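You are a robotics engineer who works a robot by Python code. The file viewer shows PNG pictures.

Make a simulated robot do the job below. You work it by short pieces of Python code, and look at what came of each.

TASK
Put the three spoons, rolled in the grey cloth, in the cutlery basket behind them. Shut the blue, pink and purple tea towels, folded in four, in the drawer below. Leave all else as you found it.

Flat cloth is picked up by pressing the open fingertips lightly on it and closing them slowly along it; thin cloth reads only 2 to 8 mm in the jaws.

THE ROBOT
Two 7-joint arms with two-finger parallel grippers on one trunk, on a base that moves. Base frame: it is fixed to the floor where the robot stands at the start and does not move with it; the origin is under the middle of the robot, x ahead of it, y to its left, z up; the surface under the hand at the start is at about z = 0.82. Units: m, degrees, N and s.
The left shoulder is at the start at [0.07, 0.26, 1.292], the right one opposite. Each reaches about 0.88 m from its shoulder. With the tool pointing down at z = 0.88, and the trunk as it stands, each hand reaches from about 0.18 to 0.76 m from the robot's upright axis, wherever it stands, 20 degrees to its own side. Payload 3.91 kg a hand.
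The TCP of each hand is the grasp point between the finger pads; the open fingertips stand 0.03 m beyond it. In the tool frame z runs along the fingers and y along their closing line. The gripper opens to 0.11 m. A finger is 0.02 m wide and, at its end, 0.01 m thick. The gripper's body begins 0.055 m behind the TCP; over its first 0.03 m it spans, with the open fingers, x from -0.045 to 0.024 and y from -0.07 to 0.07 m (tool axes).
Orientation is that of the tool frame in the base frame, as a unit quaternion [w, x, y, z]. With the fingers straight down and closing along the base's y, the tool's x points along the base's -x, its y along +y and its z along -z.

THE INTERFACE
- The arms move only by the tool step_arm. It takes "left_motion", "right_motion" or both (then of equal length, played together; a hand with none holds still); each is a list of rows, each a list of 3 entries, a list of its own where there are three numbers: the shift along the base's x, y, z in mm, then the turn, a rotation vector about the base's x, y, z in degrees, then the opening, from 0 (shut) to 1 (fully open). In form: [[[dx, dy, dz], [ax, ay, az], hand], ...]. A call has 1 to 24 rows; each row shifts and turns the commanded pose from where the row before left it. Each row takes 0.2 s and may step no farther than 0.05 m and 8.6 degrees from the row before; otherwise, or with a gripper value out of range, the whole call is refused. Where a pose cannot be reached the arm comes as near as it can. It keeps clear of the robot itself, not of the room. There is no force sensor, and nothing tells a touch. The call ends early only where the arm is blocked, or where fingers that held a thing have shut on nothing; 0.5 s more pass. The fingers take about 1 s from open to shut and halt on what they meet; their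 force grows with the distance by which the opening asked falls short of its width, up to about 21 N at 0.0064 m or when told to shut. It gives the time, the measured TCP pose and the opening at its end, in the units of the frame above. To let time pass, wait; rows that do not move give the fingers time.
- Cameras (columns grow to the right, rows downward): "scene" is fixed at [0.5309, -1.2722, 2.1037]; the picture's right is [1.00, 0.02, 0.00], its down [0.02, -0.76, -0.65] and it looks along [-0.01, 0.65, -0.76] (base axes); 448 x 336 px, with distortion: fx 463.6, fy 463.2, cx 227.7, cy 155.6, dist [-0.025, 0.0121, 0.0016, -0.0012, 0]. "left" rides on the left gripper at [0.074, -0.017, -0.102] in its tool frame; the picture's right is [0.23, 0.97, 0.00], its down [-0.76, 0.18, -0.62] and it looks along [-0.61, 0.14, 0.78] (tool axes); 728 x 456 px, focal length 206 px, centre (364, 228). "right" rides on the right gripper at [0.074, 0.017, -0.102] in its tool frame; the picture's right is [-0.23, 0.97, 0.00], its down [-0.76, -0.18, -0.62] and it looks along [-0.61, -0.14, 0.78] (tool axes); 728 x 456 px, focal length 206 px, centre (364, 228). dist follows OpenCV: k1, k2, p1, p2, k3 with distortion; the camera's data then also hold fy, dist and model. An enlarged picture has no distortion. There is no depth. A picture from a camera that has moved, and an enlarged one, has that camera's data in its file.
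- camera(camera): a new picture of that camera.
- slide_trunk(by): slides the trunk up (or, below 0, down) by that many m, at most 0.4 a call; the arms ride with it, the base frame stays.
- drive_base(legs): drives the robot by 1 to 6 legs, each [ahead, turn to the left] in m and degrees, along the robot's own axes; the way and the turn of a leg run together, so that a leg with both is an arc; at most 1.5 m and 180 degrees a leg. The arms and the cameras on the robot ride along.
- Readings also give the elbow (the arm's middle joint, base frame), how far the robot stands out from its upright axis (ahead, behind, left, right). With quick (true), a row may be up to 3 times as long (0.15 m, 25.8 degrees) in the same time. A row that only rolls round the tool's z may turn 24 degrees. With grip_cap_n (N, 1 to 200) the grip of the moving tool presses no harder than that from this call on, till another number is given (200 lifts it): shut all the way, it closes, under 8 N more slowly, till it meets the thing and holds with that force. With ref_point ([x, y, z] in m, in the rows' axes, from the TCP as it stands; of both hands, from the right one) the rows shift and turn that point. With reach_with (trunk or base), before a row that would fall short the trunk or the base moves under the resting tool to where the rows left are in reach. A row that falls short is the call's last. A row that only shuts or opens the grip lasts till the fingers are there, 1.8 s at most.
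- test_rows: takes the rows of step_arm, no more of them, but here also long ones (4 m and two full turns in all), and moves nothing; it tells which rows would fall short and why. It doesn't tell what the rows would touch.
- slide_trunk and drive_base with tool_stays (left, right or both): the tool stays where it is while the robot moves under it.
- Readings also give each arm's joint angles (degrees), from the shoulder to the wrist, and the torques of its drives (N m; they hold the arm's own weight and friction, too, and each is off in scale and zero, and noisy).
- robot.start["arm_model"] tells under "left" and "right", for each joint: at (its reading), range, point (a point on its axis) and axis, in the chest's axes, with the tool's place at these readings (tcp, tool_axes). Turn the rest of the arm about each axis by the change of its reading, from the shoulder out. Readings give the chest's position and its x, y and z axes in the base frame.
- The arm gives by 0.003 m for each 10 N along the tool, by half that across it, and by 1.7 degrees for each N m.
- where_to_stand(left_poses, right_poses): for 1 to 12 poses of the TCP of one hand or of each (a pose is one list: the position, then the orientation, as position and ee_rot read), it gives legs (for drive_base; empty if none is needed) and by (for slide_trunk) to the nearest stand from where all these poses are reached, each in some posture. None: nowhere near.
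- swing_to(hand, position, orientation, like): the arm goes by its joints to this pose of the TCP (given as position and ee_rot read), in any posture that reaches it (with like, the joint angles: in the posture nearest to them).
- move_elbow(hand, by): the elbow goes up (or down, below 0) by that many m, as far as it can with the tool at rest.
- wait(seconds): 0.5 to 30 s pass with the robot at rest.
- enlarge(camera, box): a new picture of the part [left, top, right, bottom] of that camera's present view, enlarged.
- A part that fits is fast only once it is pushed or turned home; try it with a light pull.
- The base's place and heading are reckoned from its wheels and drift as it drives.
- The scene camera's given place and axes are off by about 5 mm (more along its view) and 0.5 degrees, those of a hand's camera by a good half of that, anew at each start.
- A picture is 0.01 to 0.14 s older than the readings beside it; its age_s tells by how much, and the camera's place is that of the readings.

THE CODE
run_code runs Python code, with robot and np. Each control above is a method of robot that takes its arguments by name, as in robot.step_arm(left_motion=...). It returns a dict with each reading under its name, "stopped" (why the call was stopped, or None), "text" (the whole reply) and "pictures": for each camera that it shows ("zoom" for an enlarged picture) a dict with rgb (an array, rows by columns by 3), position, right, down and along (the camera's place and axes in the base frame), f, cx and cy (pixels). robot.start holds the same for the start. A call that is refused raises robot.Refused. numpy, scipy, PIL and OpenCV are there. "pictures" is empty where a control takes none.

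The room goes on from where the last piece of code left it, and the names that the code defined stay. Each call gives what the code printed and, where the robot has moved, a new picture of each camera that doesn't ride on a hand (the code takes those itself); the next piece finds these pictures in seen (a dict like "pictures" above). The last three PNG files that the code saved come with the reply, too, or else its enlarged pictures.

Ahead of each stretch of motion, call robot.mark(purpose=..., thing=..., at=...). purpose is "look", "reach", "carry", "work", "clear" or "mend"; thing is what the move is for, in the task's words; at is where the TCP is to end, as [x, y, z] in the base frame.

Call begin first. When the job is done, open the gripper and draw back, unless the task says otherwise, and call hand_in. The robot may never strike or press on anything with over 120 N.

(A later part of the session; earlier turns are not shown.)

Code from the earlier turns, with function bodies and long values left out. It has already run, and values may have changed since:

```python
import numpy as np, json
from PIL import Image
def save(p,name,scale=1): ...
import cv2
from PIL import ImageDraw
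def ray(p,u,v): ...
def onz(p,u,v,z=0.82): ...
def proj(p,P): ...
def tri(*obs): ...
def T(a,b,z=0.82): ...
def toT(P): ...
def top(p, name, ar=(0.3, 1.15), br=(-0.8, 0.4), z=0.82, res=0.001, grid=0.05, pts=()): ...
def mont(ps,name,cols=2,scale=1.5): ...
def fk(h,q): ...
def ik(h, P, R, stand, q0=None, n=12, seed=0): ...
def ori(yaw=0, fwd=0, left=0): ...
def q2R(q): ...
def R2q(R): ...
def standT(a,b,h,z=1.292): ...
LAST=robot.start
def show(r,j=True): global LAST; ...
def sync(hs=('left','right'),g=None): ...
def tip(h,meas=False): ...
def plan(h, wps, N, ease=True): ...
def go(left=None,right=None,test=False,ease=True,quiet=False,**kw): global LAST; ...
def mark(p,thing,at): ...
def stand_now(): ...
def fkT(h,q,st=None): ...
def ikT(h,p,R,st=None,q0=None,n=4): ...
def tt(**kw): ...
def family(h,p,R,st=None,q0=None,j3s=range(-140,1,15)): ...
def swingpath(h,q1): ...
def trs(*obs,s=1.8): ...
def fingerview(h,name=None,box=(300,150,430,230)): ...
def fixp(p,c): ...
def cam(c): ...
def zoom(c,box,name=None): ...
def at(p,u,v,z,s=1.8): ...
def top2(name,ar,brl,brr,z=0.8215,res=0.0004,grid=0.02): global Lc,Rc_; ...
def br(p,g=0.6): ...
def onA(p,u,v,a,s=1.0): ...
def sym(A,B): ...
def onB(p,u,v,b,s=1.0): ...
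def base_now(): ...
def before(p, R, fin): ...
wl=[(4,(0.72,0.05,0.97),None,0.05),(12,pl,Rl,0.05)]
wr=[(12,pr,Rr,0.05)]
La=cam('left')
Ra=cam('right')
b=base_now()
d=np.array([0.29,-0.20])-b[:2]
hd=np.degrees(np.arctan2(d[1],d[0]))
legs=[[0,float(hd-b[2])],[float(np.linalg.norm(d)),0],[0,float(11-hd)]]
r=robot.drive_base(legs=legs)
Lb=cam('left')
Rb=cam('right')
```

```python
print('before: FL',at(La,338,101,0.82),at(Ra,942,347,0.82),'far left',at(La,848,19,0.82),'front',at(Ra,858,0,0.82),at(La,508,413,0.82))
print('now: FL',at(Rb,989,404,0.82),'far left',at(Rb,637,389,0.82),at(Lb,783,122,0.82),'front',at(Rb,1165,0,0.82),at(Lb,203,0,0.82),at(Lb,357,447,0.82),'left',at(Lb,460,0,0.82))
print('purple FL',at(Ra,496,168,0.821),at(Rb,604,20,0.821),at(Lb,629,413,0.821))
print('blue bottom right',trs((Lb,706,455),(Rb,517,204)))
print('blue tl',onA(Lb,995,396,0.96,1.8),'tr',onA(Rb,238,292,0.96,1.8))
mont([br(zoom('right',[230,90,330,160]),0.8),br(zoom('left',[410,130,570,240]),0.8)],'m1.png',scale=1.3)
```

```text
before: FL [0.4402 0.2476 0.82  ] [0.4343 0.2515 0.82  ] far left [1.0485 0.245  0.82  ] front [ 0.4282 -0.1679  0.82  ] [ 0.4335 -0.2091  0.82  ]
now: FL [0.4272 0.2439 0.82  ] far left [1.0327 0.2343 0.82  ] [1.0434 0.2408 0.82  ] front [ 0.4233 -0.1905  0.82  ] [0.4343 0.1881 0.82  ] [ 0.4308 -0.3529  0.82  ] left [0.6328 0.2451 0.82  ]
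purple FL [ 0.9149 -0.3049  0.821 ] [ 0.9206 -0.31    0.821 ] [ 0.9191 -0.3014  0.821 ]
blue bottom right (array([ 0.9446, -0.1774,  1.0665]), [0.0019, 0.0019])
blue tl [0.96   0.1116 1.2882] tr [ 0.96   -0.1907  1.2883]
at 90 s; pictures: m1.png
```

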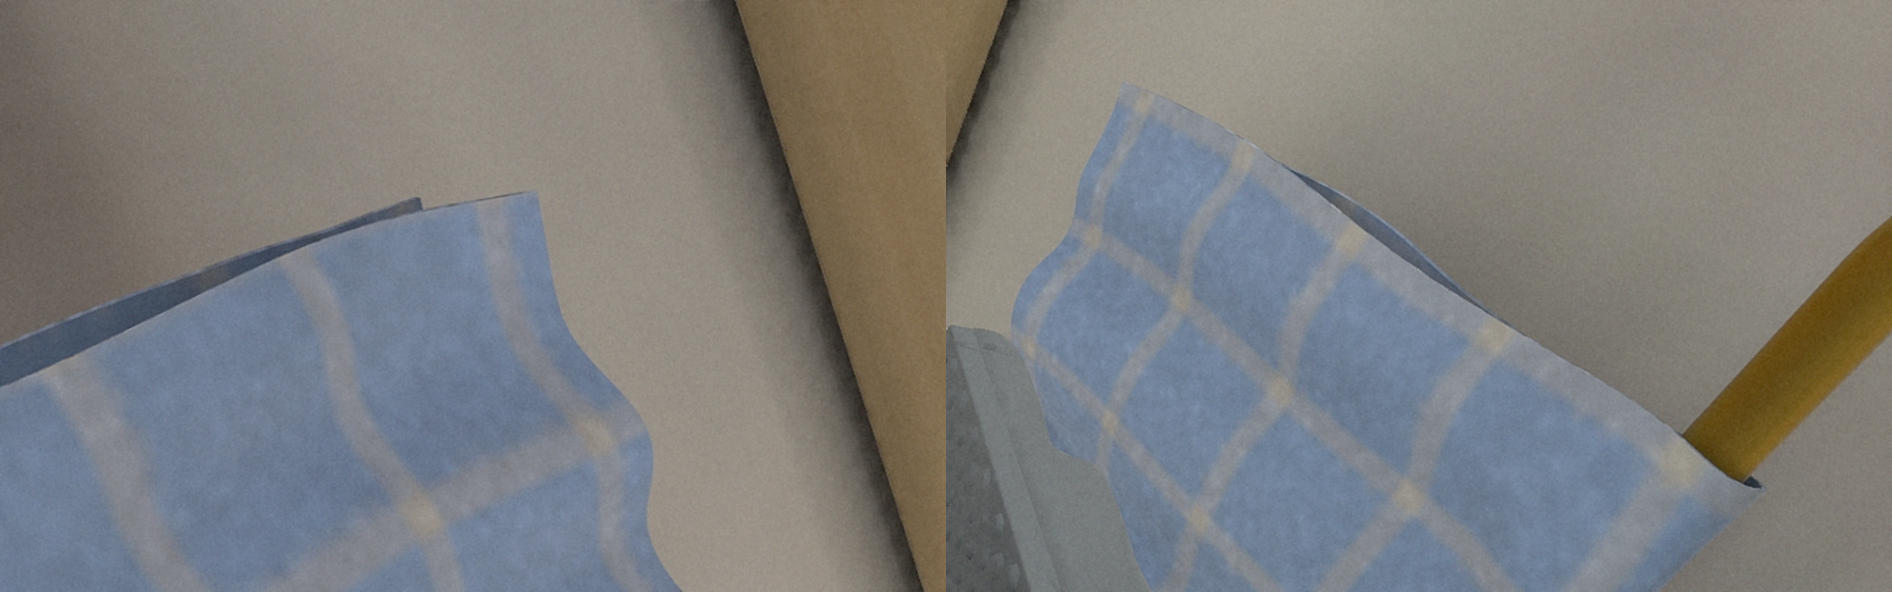

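```python
Zb=zoom('right',[230,90,330,160])
print('front',[onA(Zb,538,192,a,1.3) for a in(0.945,)],'back',[onA(Zb,418,198,a,1.3) for a in(0.95,0.96,0.97)])
wl=[(5,(0.83,0.10,1.335),ori(-90,27),None),(9,(0.925,0.084,1.33),ori(-90,32),0.05)]
wr=[(5,(0.84,-0.152,1.335),ori(90,27),None),(9,(0.925,-0.162,1.33),ori(90,32),0.05)]
t=go(wl,wr,test=True)
if 'every row' in t['text']:
    mark('reach','blue tea towel',(0.955,0.084,1.28))
    r=go(wl,wr)
    Lc=cam('left');Rc_=cam('right'); save(Lc,'l.png',1.8); save(Rc_,'r.png',1.8)
```

```text
front [array([ 0.945 , -0.1775,  1.061 ])] back [array([ 0.95  , -0.1839,  1.089 ]), array([ 0.96  , -0.1829,  1.0782]), array([ 0.97  , -0.1818,  1.0673])]
left rows 9 max step 31.7 mm 1.4 deg
right rows 9 max step 28.9 mm 1.4 deg
every row is in reach
EXTRA ["left joints allow a turn about the tool's z of: [240.0, -120.0]", "right joints allow a turn about the tool's z of: [80.0, -280.0]"]
t 92.5 stopped None
left [0.9095 0.0843 1.3554] z [ 0.53  0.   -0.85] x [-0.  1.  0.] w 0.0498 ([124.0, 18.6, -113.5, 84.7, -61.9, 7.0, 56.4], array([0.58, 0.22, 1.59]))
right [ 0.9097 -0.1623  1.3557] z [ 0.53 -0.   -0.85] x [-0. -1.  0.] w 0.0486 ([132.0, 4.0, -120.8, 90.7, -66.6, 9.8, 96.0], array([ 0.69, -0.38,  1.64]))
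base [ 0.285 -0.204] 12.3 chest z 1.393
left tip [0.9253 0.0844 1.3299] err mm [ 0.3  0.4 -0.1] ang 0.2 w 0.0498 tq [22.81, -2.14, 6.85, -4.93, 0.7, -0.59, -0.23]
right tip [ 0.9256 -0.1624  1.3303] err mm [ 0.6 -0.4  0.3] ang 0.3 w 0.0486 tq [20.18, 3.17, 5.51, -4.81, -0.19, -0.57, -0.08]
at 93 s; pictures: scene, l.png, r.png
```

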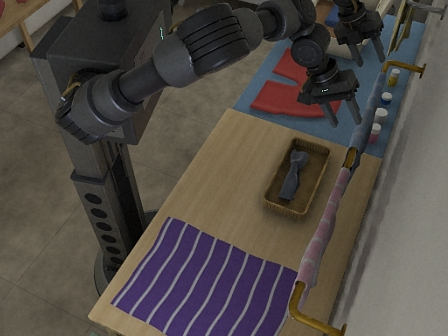

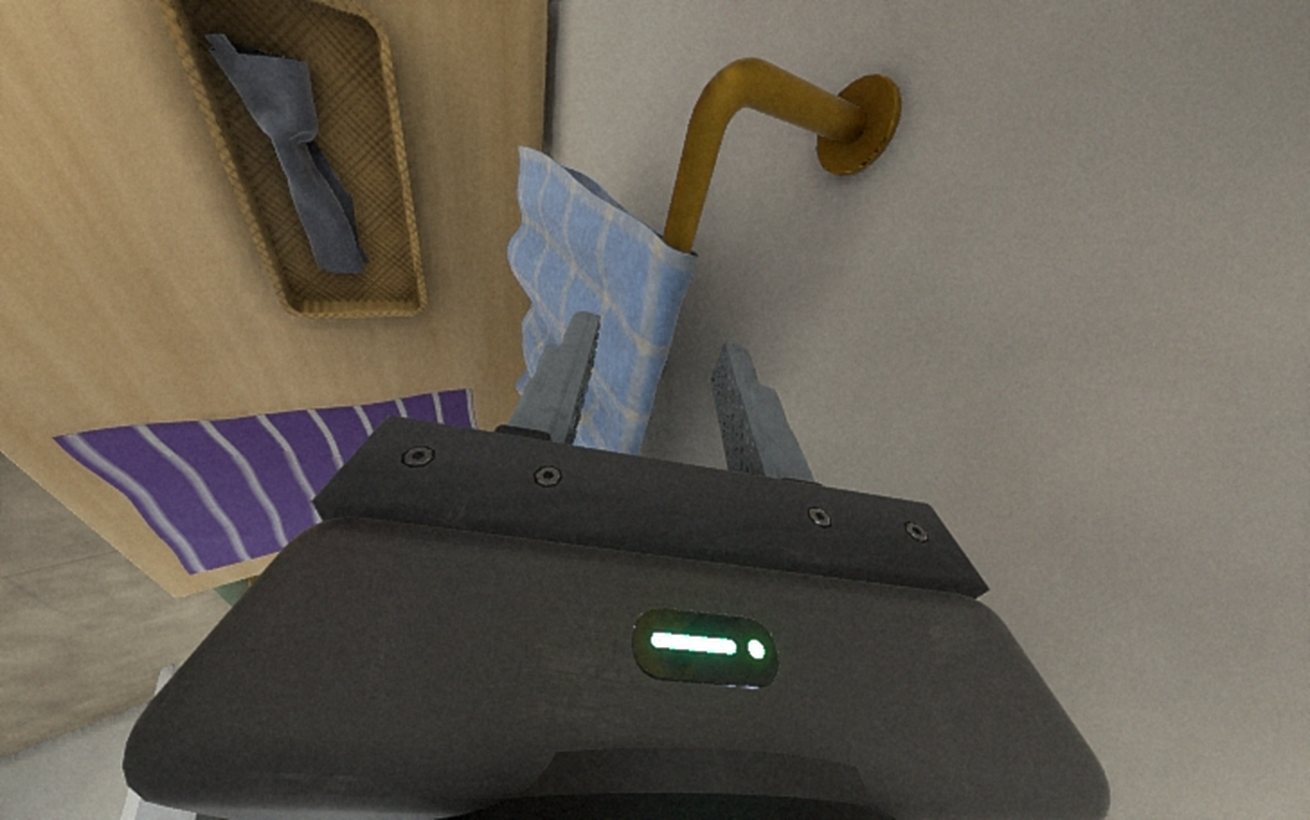

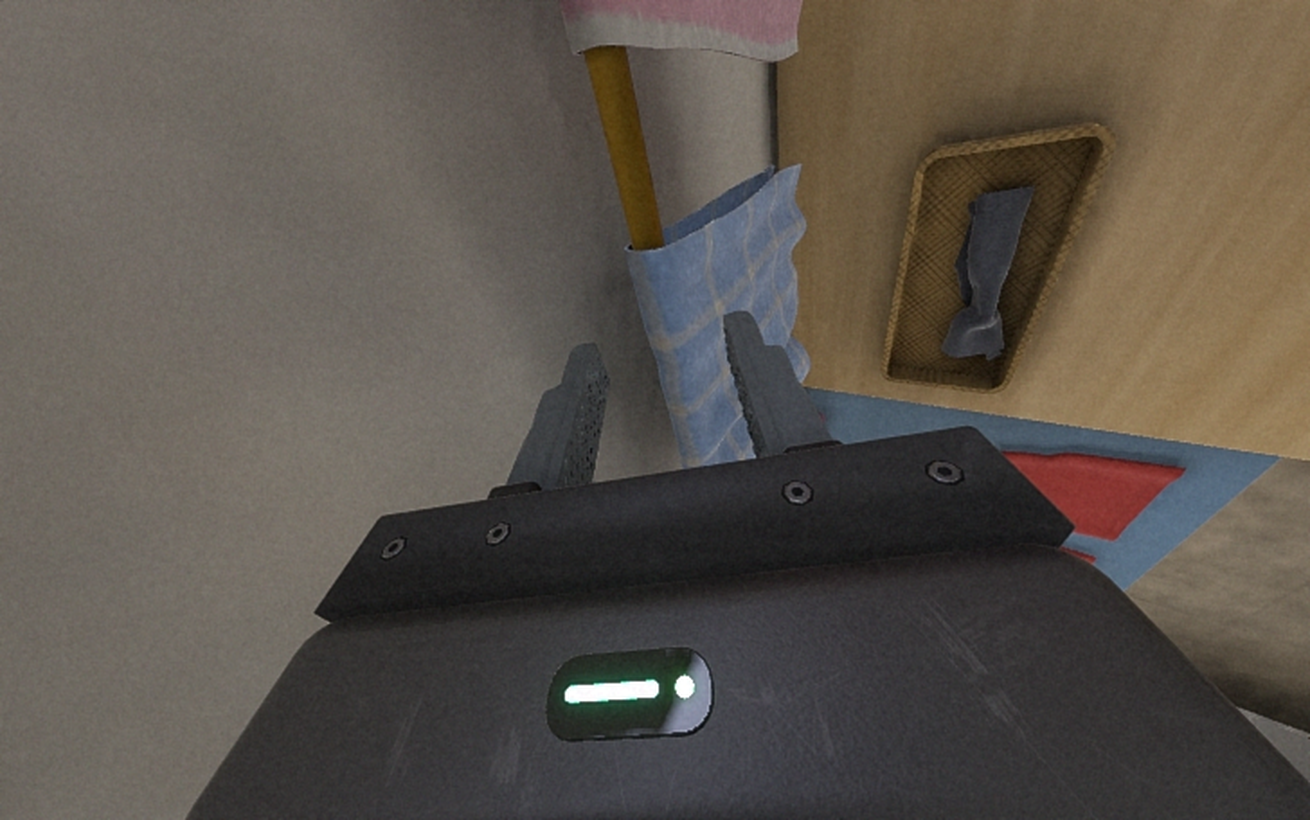

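```python
def railang(p,brange,a0=0.957,z0=1.278):
    # angular extent of rail pixels in the a-z plane
    o=toT(p['position']); ang0=np.arctan2(z0-o[2],a0-o[0]); D=np.hypot(z0-o[2],a0-o[0])
    an=ang0+np.linspace(-0.03,0.03,241)/D; bs=np.linspace(*brange,15)
    P=np.array([[T(o[0]+D*np.cos(x),b,o[2]+D*np.sin(x)) for x in an] for b in bs])
    uv=proj(p,P).astype(np.float32); im=cv2.remap(p['rgb'],uv[...,0],uv[...,1],cv2.INTER_LINEAR).astype(float).mean(0)
    s=(im[:,0]-im[:,2])/(im[:,0]+im[:,2]+1); m=np.where(s>0.5*(s.max()+np.median(np.r_[s[:15],s[-15:]])))[0]
    return o,an[m[0]],an[m[-1]]
def railfix(ps,brange):
    A=[];B=[];E=[]
    for p in ps:
        o,a1,a2=railang(p,brange); m=(a1+a2)/2; n=np.array([-np.sin(m),np.cos(m)]); A.append(n);B.append(n@o[[0,2]]);E.append((o,a2-a1))
    x=np.linalg.lstsq(np.array(A),np.array(B),rcond=None)[0]
    return np.round(x,4),[round(float(np.linalg.norm(x-o[[0,2]])*w),4) for o,w in E]
print('left',railfix([Lb,Lc],(0.125,0.15)),'right',railfix([Rb,Rc_],(-0.245,-0.205)))
print('edges',trs((Lb,995,396),(Lc,696,254)),trs((Rb,238,292),(Rc_,626,248)))
print('wall',trs((Lb,1140,310),(Lc,862,123)))
print('blue corners front',trs((Rb,517,204),(Rc_,801,164)),'back',trs((Rb,492,205),(Rc_,773,166)),'left front',trs((Lb,784,263),(Lc,519,146)))
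```

```text
left (array([0.9631, 1.276 ]), [0.0138, 0.0141]) right (array([0.9573, 1.2791]), [0.0142, 0.0147])
edges (array([0.9694, 0.1092, 1.2851]), [0.0003, 0.0003]) (array([ 0.9661, -0.1902,  1.2862]), [0.0, 0.0])
wall (array([1.058 , 0.1794, 1.2818]), [0.0002, 0.0002])
blue corners front (array([ 0.9445, -0.1778,  1.0636]), [0.0005, 0.0005]) back (array([ 0.9638, -0.1822,  1.0751]), [0.0, 0.0]) left front (array([0.9513, 0.1124, 1.0471]), [0.0004, 0.0004])
at 93 s; pictures: none, as the robot has not moved
```

```python
tl=32; zt=np.array([np.sin(np.radians(tl)),0,-np.cos(np.radians(tl))]); yt=np.array([np.cos(np.radians(tl)),0,np.sin(np.radians(tl))])
cl=np.array([0.962,0.083,1.2765]); cr=np.array([0.958,-0.163,1.2787])
r=go([(6,cl-0.001*zt,None,0.036)],[(6,cr-0.001*zt,None,0.036)],quiet=True)
def railview(h,c):
    p=zoom(h,[300,110,440,250]); I=Image.fromarray(br(p,0.8)); d=ImageDraw.Draw(I); sg=1 if h=='left' else -1
    q=[proj(p,T(c[0],c[1]+sg*x,c[2])) for x in(0.0,0.08)]; d.line([tuple(map(float,x)) for x in q],fill=(255,0,0)); return np.array(I)
mont([railview('left',tip('left',True)),railview('right',tip('right',True))],'m1.png',scale=1.3)
```

```text
EXTRA ["left joints allow a turn about the tool's z of: [240.0, -130.0]", "right joints allow a turn about the tool's z of: [80.0, -270.0]"]
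left tip [0.9617 0.083  1.2769] err mm [ 0.2 -0.  -0.5] ang 0.3 w 0.0357 tq [23.57, -1.8, 6.68, -4.67, 0.65, -0.63, -0.25]
right tip [ 0.9575 -0.1637  1.2793] err mm [ 0.1 -0.7 -0.2] ang 0.3 w 0.0351 tq [21.13, 1.99, 5.42, -4.98, -0.15, -0.43, -0.21]
at 95 s; pictures: scene, m1.png
```

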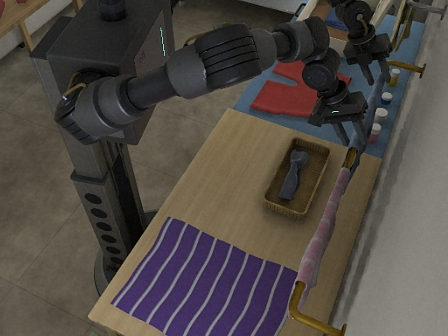

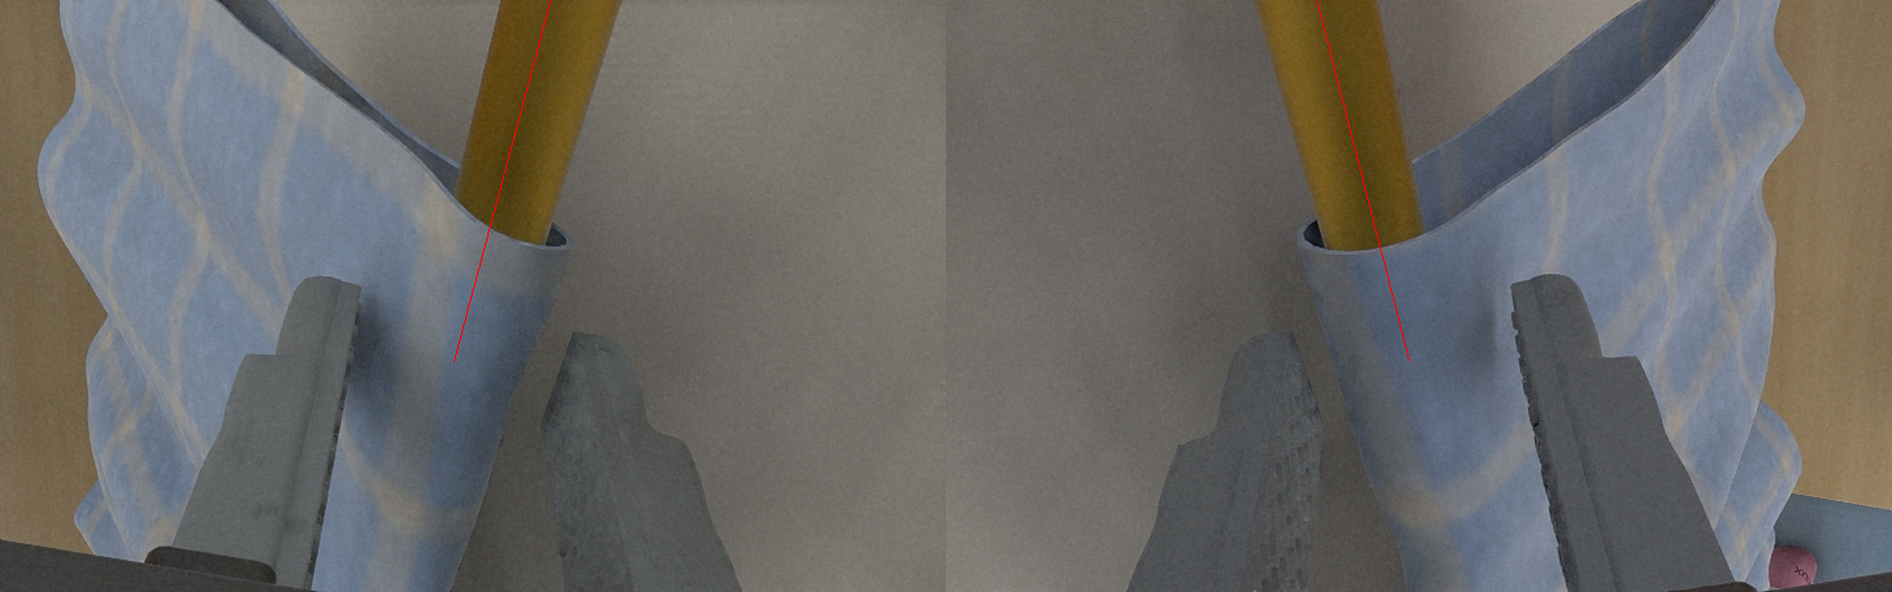

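```python
cl=cl+0.0013*yt; cr=cr+0.0012*yt
mark('work','blue tea towel',cl)
r=go([(1,cl-0.001*zt,None,0.03),(4,None,None,0.0)],[(1,cr-0.001*zt,None,0.03),(4,None,None,0.0)],quiet=True,ease=False,grip_cap_n=10)
mont([railview('left',tip('left',True)),railview('right',tip('right',True))],'m1.png',scale=1.3)
```

```text
EXTRA ["left joints allow a turn about the tool's z of: [240.0, -130.0]", "right joints allow a turn about the tool's z of: [80.0, -270.0]"]
left tip [0.9617 0.0834 1.278 ] err mm [-0.9  0.4 -0. ] ang 0.5 w 0.0186 tq [24.56, -2.51, 5.06, -6.07, 1.25, -0.87, -0.42]
right tip [ 0.9582 -0.1631  1.2805] err mm [-0.3 -0.1  0.3] ang 0.4 w 0.0183 tq [20.28, 2.68, 4.43, -4.72, -0.03, -0.54, -0.21]
at 97 s; pictures: scene, m1.png
```

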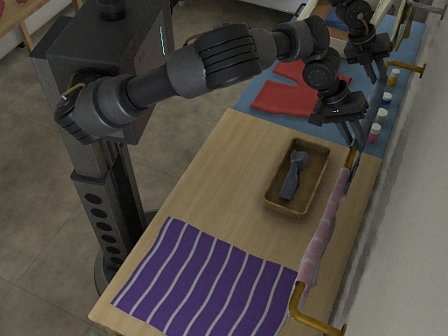

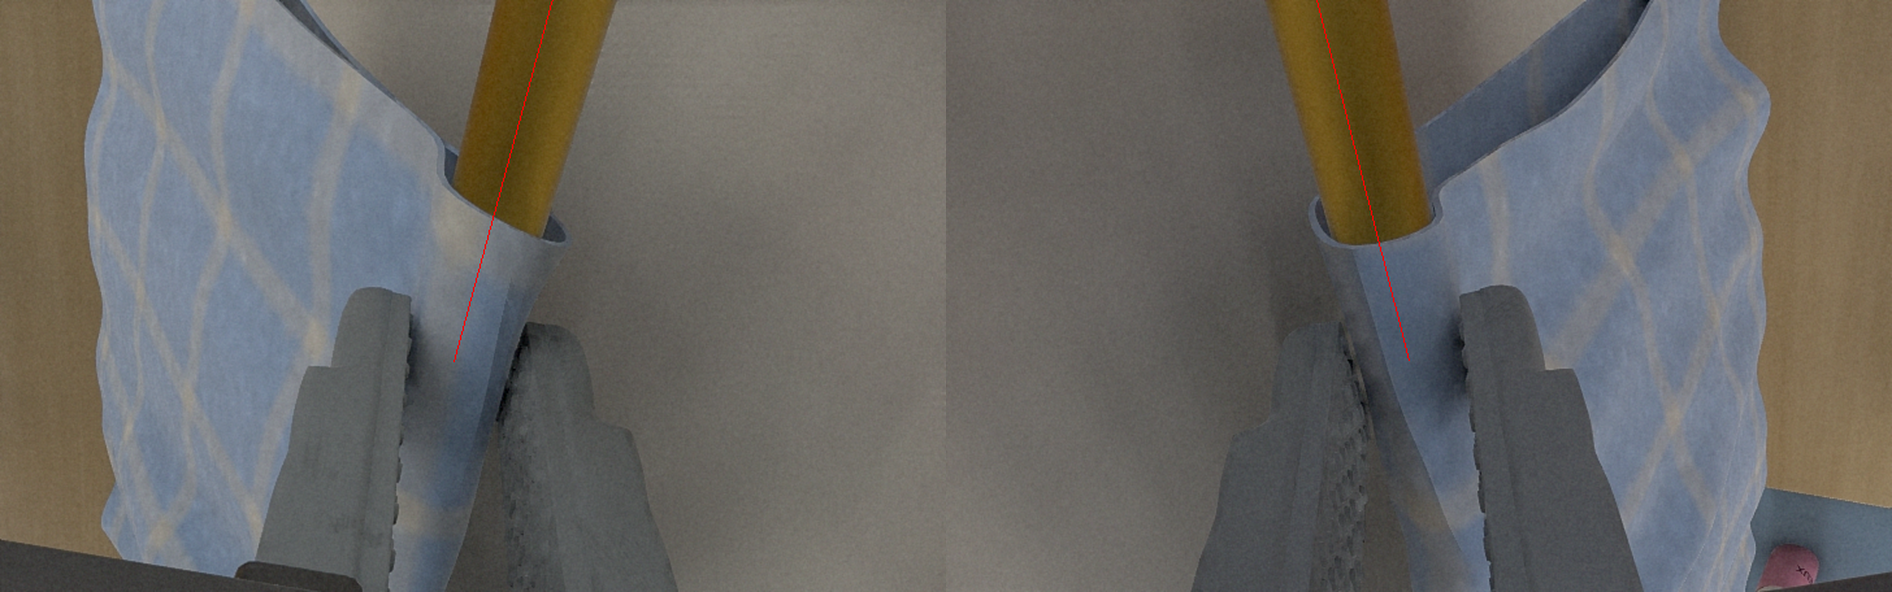

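```python
r=go([(8,cl-0.0085*zt,None,0.0),(10,None,None,0.0)],[(8,cr-0.0085*zt,None,0.0),(10,None,None,0.0)],quiet=True,ease=False)
mont([railview('left',tip('left',True)),railview('right',tip('right',True))],'m1.png',scale=1.3)
```

```text
EXTRA ["left joints allow a turn about the tool's z of: [240.0, -130.0]", "right joints allow a turn about the tool's z of: [80.0, -270.0]"]
left tip [0.9557 0.0823 1.2873] err mm [-2.9 -0.7  2.9] ang 0.2 w 0.0078 tq [20.53, -2.12, 4.55, -6.84, 0.63, -0.89, -0.15]
right tip [ 0.9516 -0.1634  1.2878] err mm [-2.9 -0.4  1.3] ang 0.3 w 0.0039 tq [20.13, 2.89, 4.7, -4.79, -0.23, -0.68, -0.2]
at 101 s; pictures: scene, m1.png
```

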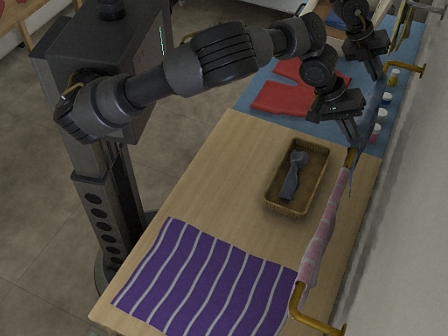

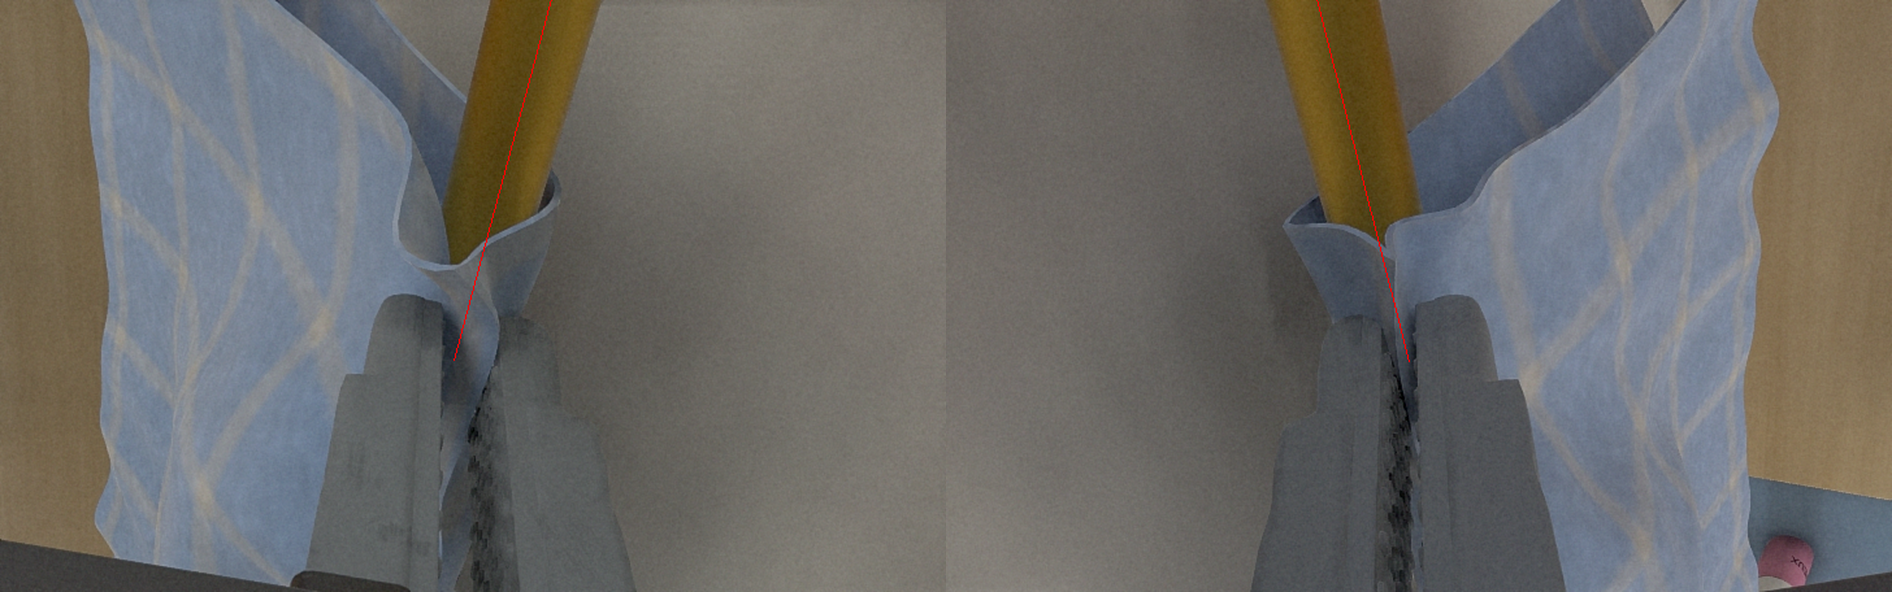

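```python
mark('carry','blue tea towel',(0.46,-0.012,0.83))
r=go([(2,cl-0.0125*zt,None,0.0),(4,cl-0.014*zt,None,0.0),(9,cl+[-0.015,0,0.06],None,0.0)],[(2,cr-0.0125*zt,None,0.0),(4,cr-0.014*zt,None,0.0),(9,cr+[-0.012,0,0.058],None,0.0)],quiet=True,grip_cap_n=200)
mont([br(zoom('left',[240,60,500,260]),0.8),br(zoom('right',[240,60,500,260]),0.8)],'m1.png',scale=1.3)
```

```text
EXTRA ["left joints allow a turn about the tool's z of: [240.0, -130.0]", "right joints allow a turn about the tool's z of: [80.0, -270.0]"]
left tip [0.9482 0.0828 1.3361] err mm [ 0.1 -0.2 -1.1] ang 0.2 w 0.0024 tq [22.43, -2.22, 6.25, -5.19, 0.64, -0.59, -0.29]
right tip [ 0.9468 -0.1636  1.3377] err mm [-0.2 -0.6  0.4] ang 0.1 w 0.0024 tq [20.19, 2.44, 4.98, -5.37, -0.14, -0.56, -0.14]
at 104 s; pictures: scene, m1.png
```

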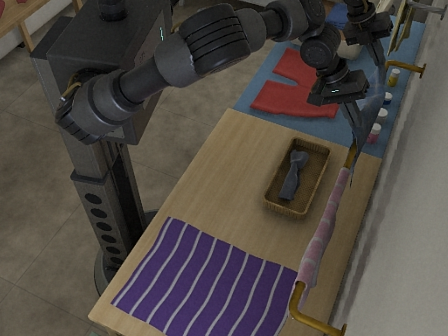

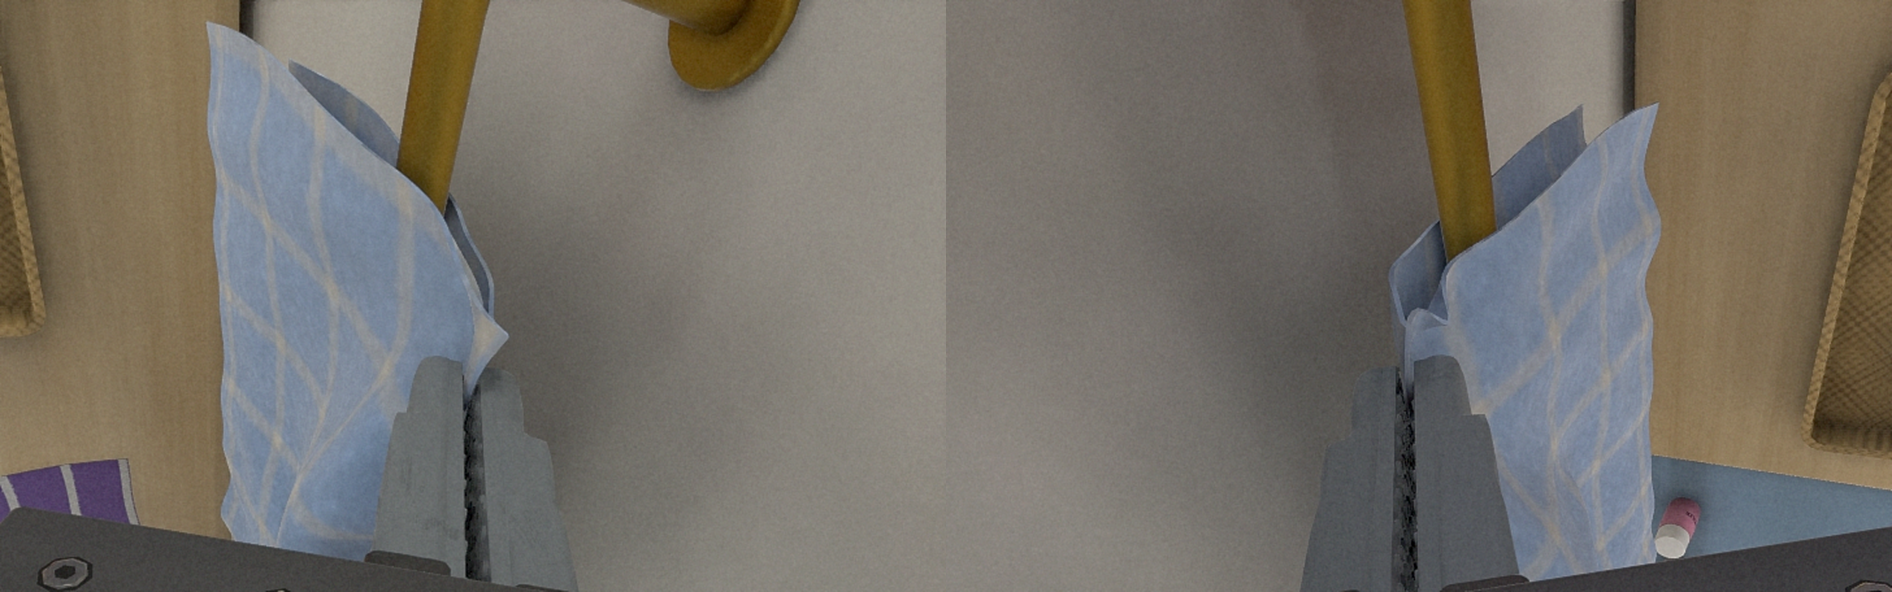

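```python
fin=(0.05,-0.37,10,1.31)
pl,Rl=before((0.55,-0.03,1.18),ori(-90,12),fin); pr,Rr=before((0.55,-0.276,1.18),ori(90,12),fin); print(pl,pr)
wl=[(6,(0.925,0.083,1.46),ori(-90,38),None),(10,(0.875,0.085,1.505),ori(-90,38),None),(15,(0.80,0.10,1.43),ori(-89,26),None),(22,pl,Rl,None)]
wr=[(6,(0.925,-0.163,1.46),ori(90,38),None),(10,(0.875,-0.161,1.505),ori(90,38),None),(15,(0.803,-0.146,1.43),ori(91,26),None),(22,pr,Rr,None)]
t=go(wl,wr,test=True)
if 'every row' in t['text']:
    r=go(wl,wr)
    mont([br(zoom('left',[240,60,500,260]),0.8),br(zoom('right',[240,60,500,260]),0.8),br(zoom('scene',[200,20,400,200]),0.8)],'m1.png',scale=1.3)
```

```text
[0.7675027  0.15707082 1.2625    ] [ 0.77737512 -0.088731    1.2625    ]
left rows 22 max step 30.8 mm 2.4 deg
right rows 22 max step 30.6 mm 2.4 deg
every row is in reach
EXTRA ["left joints allow a turn about the tool's z of: [240.0, -110.0]", "right joints allow a turn about the tool's z of: [60.0, -220.0]"]
t 109.4 stopped None
left [0.7613 0.1565 1.2911] z [ 0.2   0.01 -0.98] x [-0.04  1.    0.  ] w 0.0024 ([128.0, 32.7, -118.9, 107.1, -68.3, 17.6, 62.4], array([0.52, 0.3 , 1.59]))
right [ 0.7711 -0.0896  1.2921] z [ 0.21  0.   -0.98] x [ 0.04 -1.    0.  ] w 0.0024 ([129.3, -4.4, -113.6, 96.6, -63.9, 24.7, 110.3], array([ 0.68, -0.32,  1.62]))
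base [ 0.285 -0.204] 12.3 chest z 1.3925
left tip [0.7674 0.1568 1.2617] err mm [-0.1 -0.3 -0.8] ang 0.3 w 0.0024 tq [19.53, -5.24, 6.47, -5.05, 0.08, -0.39, -0.16]
right tip [ 0.7774 -0.0895  1.2628] err mm [ 0.1 -0.8  0.3] ang 0.3 w 0.0024 tq [18.72, 5.55, 5.87, -4.1, -0.29, -0.13, -0.13]
at 110 s; pictures: scene, m1.png
```

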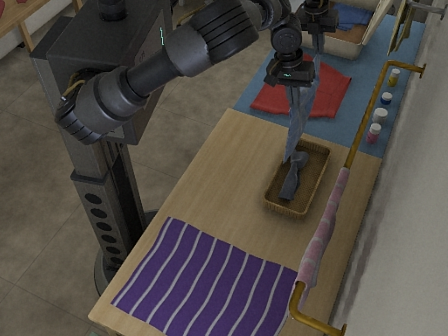

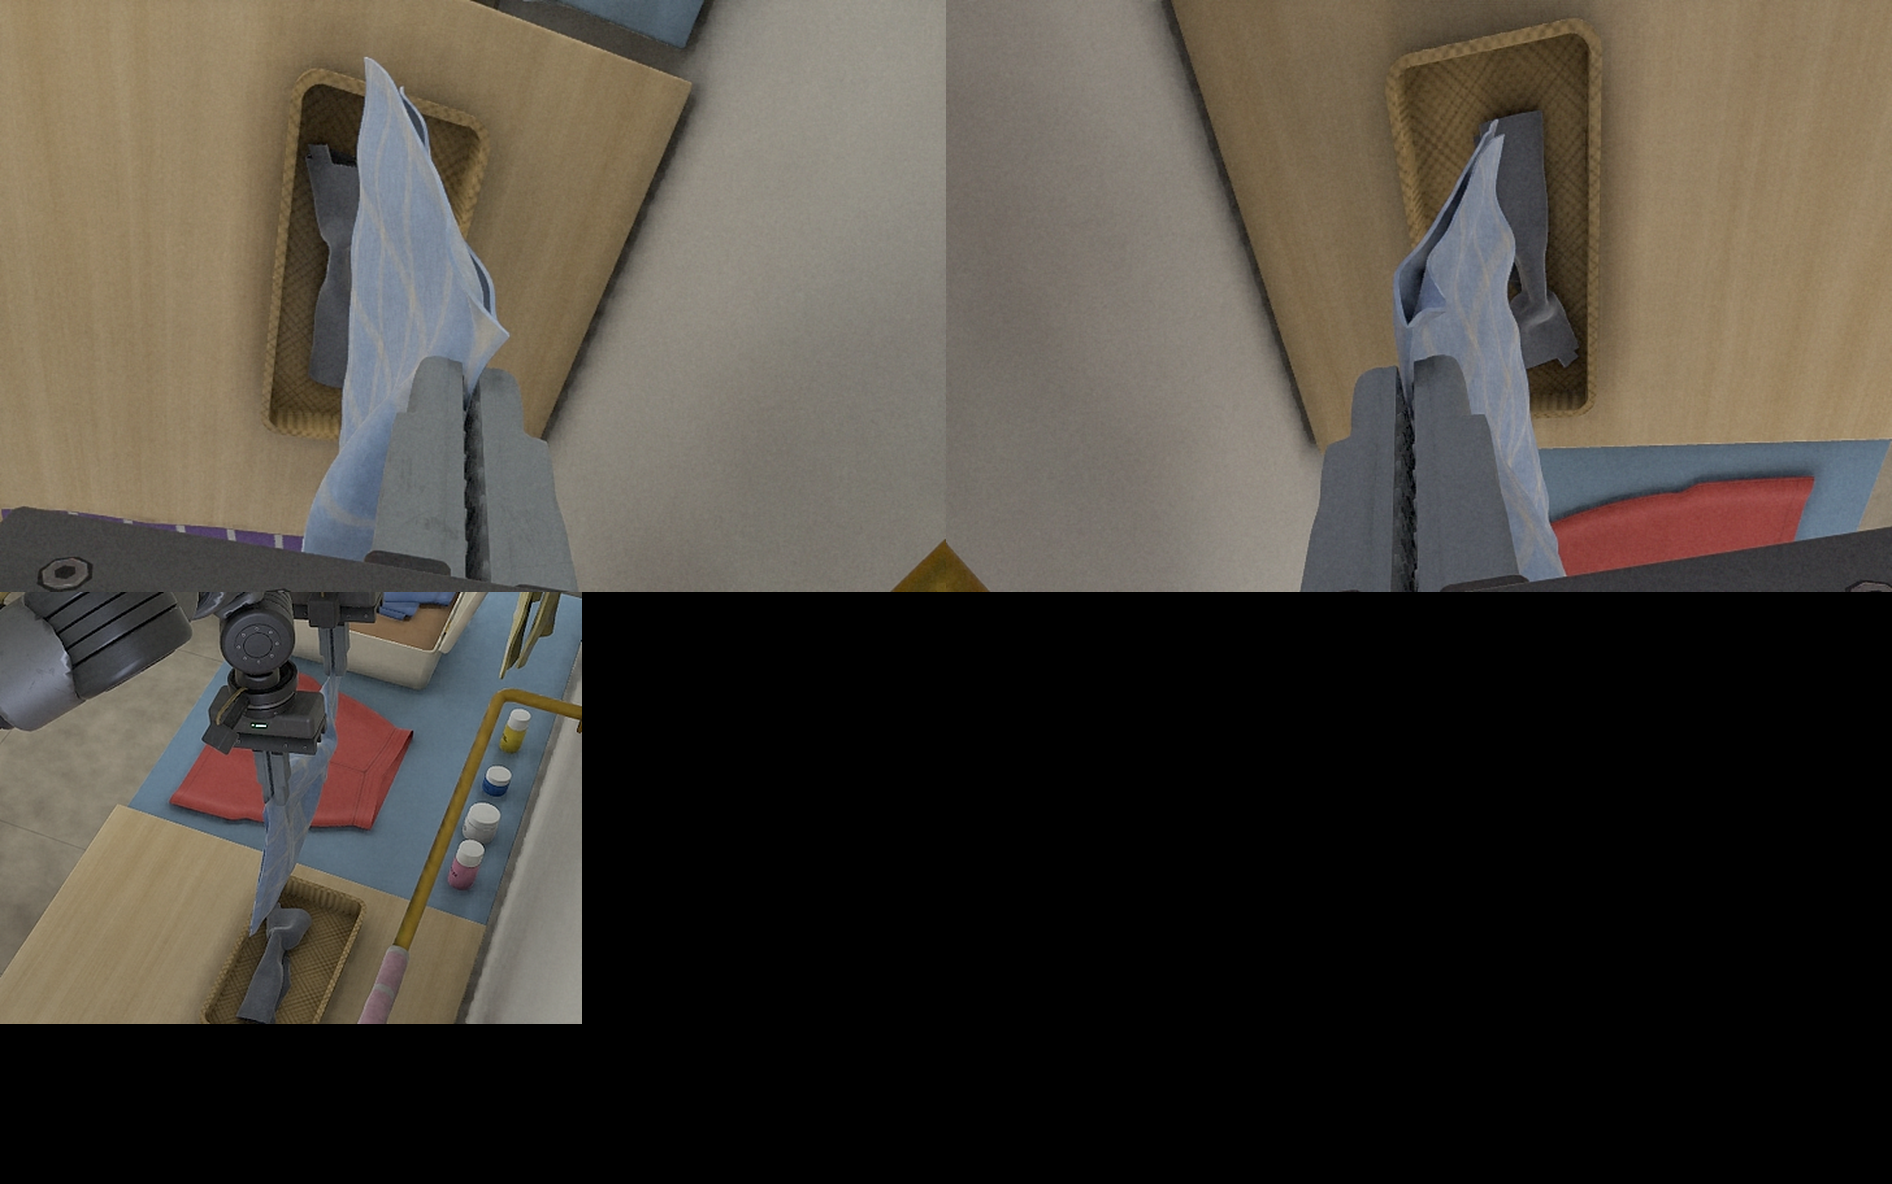

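```python
def chain(h,seq,st,q=None):
    q=np.array(q if q is not None else LAST[h+'_joint angles'],float); out=[]
    for n,p,R in seq:
        q1,e,m=ikT(h,p,R,st,q0=q,n=1); print('  ',h,n,q1.astype(int).tolist(),e,m); q=q1
for s in ((0.05,-0.37,10,1.30),(0.03,-0.36,8,1.27)):
    st2=standT(*s); print(s)
    chain('left',[('lay0',(0.685,-0.012,1.05),ori(-90,12)),('lay1',(0.465,-0.012,0.83),ori(-90,20)),('handle',(0.408,-0.19,0.728),ori(-90,38)),('half',(0.26,-0.19,0.728),ori(-90,20)),('open',(0.125,-0.19,0.728),ori(-90,5)),('mid',(0.45,-0.135,0.9),ori(-130,0)),('far',(0.665,-0.135,0.82),ori(-180,0)),('drawer0',(0.41,-0.0,0.87),ori(-90,0)),('drawer1',(0.25,-0.0,0.70),ori(-90,-10)),('purple',(0.70,-0.325,0.82),ori(-90,0))],st2)
    chain('right',[('lay0',(0.685,-0.258,1.05),ori(90,12)),('lay1',(0.465,-0.258,0.83),ori(90,20)),('near',(0.485,-0.135,0.82),ori(180,0)),('drawer0',(0.41,-0.18,0.87),ori(270,0)),('drawer1',(0.25,-0.18,0.70),ori(270,-10)),('mid',(0.5,-0.5,0.9),ori(180,0)),('purple',(0.70,-0.60,0.82),ori(90,0))],st2)
```

```text
(0.05, -0.37, 10, 1.3)
   left lay0 [106, 21, -118, 69, -64, 14, 41] 0.0 20
   left lay1 [71, 48, -106, 115, -52, -39, 46] 0.0 29
   left handle [39, 26, -121, 107, 52, -71, -31] 0.0 26
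   left half [39, 30, -127, 122, 24, -83, -2] 0.0 20
   left open [21, 36, -116, 127, 17, -88, -6] 0.0 17
   left mid [7, -2, -15, 119, 0, -115, -125] 4.95 0
   left far [50, -5, -7, 39, -50, -88, -132] 0.0 18
   left drawer0 [3, 0, 7, 120, 0, -115, -107] 3.54 0
   left drawer1 [-17, 4, 4, 109, 13, -103, -116] 0.0 12
   left purple [58, -23, -19, 17, -17, -73, -55] 2.08 0
   right lay0 [106, -11, -120, 59, -67, 19, 82] 0.0 12
   right lay1 [80, -16, -120, 92, -74, -28, 122] 0.0 7
   right near [61, -23, -78, 41, -79, -34, -23] 1.59 0
   right drawer0 [84, -22, -113, 79, -69, -2, -68] 0.0 1
   right drawer1 [42, -23, -100, 58, -73, -32, -92] 0.0 0
   right mid [90, 30, -115, 119, -68, -12, 7] 0.0 16
   right purple [78, 29, -110, 60, -63, 3, 44] 0.0 21
(0.03, -0.36, 8, 1.27)
   left lay0 [109, 20, -121, 65, -65, 19, 40] 0.0 19
   left lay1 [80, 47, -112, 117, -53, -36, 54] 0.0 27
   left handle [61, 19, -131, 113, -18, -79, 50] 0.0 16
   left half [28, 35, -104, 127, 6, -88, -2] 0.0 17
   left open [6, 38, -91, 132, 2, -94, -9] 0.0 12
   left mid [9, -2, -14, 121, 0, -115, -124] 6.44 0
   left far [52, -6, -2, 40, -49, -93, -133] 0.0 17
   left drawer0 [4, 0, 7, 123, 0, -115, -105] 5.14 0
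   left drawer1 [-14, -4, 17, 114, -12, -109, -104] 0.0 6
   left purple [62, -23, -15, 15, -14, -75, -57] 2.1 0
   right lay0 [109, -15, -125, 50, -66, 27, 76] 0.0 8
   right lay1 [85, -15, -119, 94, -72, -25, 120] 0.0 8
   right near [68, -23, -85, 44, -79, -23, -19] 1.85 0
   right drawer0 [89, -22, -113, 80, -67, 3, -69] 0.0 1
   right drawer1 [50, -23, -106, 65, -74, -23, -84] 0.0 0
   right mid [97, 28, -119, 117, -65, -5, 4] 0.0 19
   right purple [82, 25, -113, 53, -64, 10, 40] 0.0 20
at 110 s; pictures: none, as the robot has not moved
```

```python
def seqs(s,L,R_):
    st2=standT(*s); print(s); chain('left',L,st2); chain('right',R_,st2)
seqs((0.06,-0.36,27,1.29),
 [('lay0',(0.685,-0.012,1.05),ori(-90,22)),('lay1',(0.465,-0.012,0.83),ori(-90,15)),('handle',(0.408,-0.19,0.728),ori(-90,38)),('half',(0.26,-0.19,0.728),ori(-90,15)),('open',(0.125,-0.19,0.728),ori(-90,0)),('mid',(0.35,-0.135,0.88),ori(-45,0)),('near',(0.485,-0.135,0.82),ori(0,0)),('drawer0',(0.41,-0.11,0.87),ori(-90,0)),('drawer1',(0.25,-0.11,0.70),ori(-90,-10))],
 [('lay0',(0.685,-0.258,1.05),ori(90,22)),('lay1',(0.465,-0.258,0.83),ori(90,15)),('far',(0.665,-0.135,0.82),ori(180,0)),('drawer0',(0.41,-0.29,0.87),ori(90,0)),('drawer1',(0.25,-0.29,0.70),ori(90,-10))])
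seqs((0.08,-0.36,-12,1.29),
 [('purple',(0.70,-0.325,0.82),ori(-90,0)),('up',(0.70,-0.345,1.06),ori(-90,10)),('lay1',(0.465,-0.345,0.83),ori(-90,15)),('far',(0.67,-0.48,0.82),ori(-180,0)),('drawer0',(0.41,-0.37,0.87),ori(-90,0)),('drawer1',(0.25,-0.37,0.70),ori(-90,-10))],
 [('purple',(0.70,-0.60,0.82),ori(90,0)),('up',(0.70,-0.62,1.06),ori(90,10)),('lay1',(0.465,-0.62,0.83),ori(90,15)),('near',(0.49,-0.48,0.82),ori(0,0)),('drawer0',(0.41,-0.55,0.87),ori(90,0)),('drawer1',(0.25,-0.55,0.70),ori(90,-10))])
```

```text
(0.06, -0.36, 27, 1.29)
   left lay0 [101, 1, -109, 57, -61, 7, 33] 0.0 23
   left lay1 [77, 23, -107, 99, -59, -26, 44] 0.0 25
   left handle [50, 14, -122, 103, 8, -69, 2] 0.0 25
   left half [0, 21, -63, 118, -10, -87, -41] 0.0 26
   left open [-8, 28, -70, 126, 10, -96, -55] 0.0 18
   left mid [2, -1, -33, 124, 0, -115, -39] 4.67 0
   left near [24, -9, -41, 86, 26, -112, -10] 0.0 3
   left drawer0 [11, -6, -28, 111, 0, -115, -88] 3.43 0
   left drawer1 [-5, 8, -38, 105, 18, -107, -96] 0.0 8
   right lay0 [115, 15, -124, 100, -67, -2, 109] 0.0 17
   right lay1 [86, -1, -126, 112, -70, -27, 142] 0.0 14
   right far [80, -12, -134, 30, -57, 29, -9] 0.0 11
   right drawer0 [90, 7, -121, 124, -64, -17, 141] 0.0 20
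   right drawer1 [52, 3, -116, 103, -64, -35, 124] 0.0 20
(0.08, -0.36, -12, 1.29)
   left purple [84, 10, -122, 63, -58, 9, 70] 0.0 25
   left up [112, 13, -117, 89, -68, 11, 87] 0.0 16
   left lay1 [85, -2, -128, 120, -69, -34, 135] 0.0 15
   left far [79, -16, -126, 35, -61, 20, -19] 0.0 7
   left drawer0 [89, -1, -120, 123, -64, -17, 132] 0.0 20
   left drawer1 [51, -1, -119, 104, -68, -36, 117] 0.0 16
   right purple [80, -10, -140, 28, -53, 34, 43] 0.0 7
   right up [106, 10, -111, 69, -71, 13, 48] 0.0 13
   right lay1 [79, 27, -116, 119, -63, -38, 76] 0.0 21
   right near [75, 4, -106, 94, -74, -16, 168] 0.0 4
   right drawer0 [89, 12, -120, 123, -65, -17, 96] 0.0 19
   right drawer1 [55, 16, -121, 112, -65, -36, 83] 0.0 19
at 110 s; pictures: none, as the robot has not moved
```

```python
r=robot.drive_base(legs=[[-0.04,21],[-0.235,-5]]); print(r['text'][-60:]); 
r=robot.slide_trunk(by=-0.10); show(r); sync()
Lb=cam('left');Rb=cam('right'); mont([br(Lb,0.8),br(Rb,0.8)],'m1.png',cols=1,scale=1.8)
```

```text
083, -0.0008], [-0.083, 0.9965, 0.0001], [0.0008, 0.0, 1.0]]
t 115.7 stopped None
left [0.4044 0.1411 1.1921] z [ 0.2   0.07 -0.98] x [-0.32  0.95  0.  ] w 0.0024 ([128.1, 32.9, -118.9, 107.4, -68.2, 17.3, 62.5], array([0.13, 0.21, 1.49]))
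right [ 0.4824 -0.0924  1.1924] z [ 0.2   0.06 -0.98] x [ 0.31 -0.95  0.  ] w 0.0024 ([129.1, -4.4, -113.3, 96.6, -64.1, 24.5, 110.4], array([ 0.47, -0.34,  1.52]))
base [ 0.041 -0.337] 28.3 chest z 1.293
at 117 s; pictures: scene, m1.png
```

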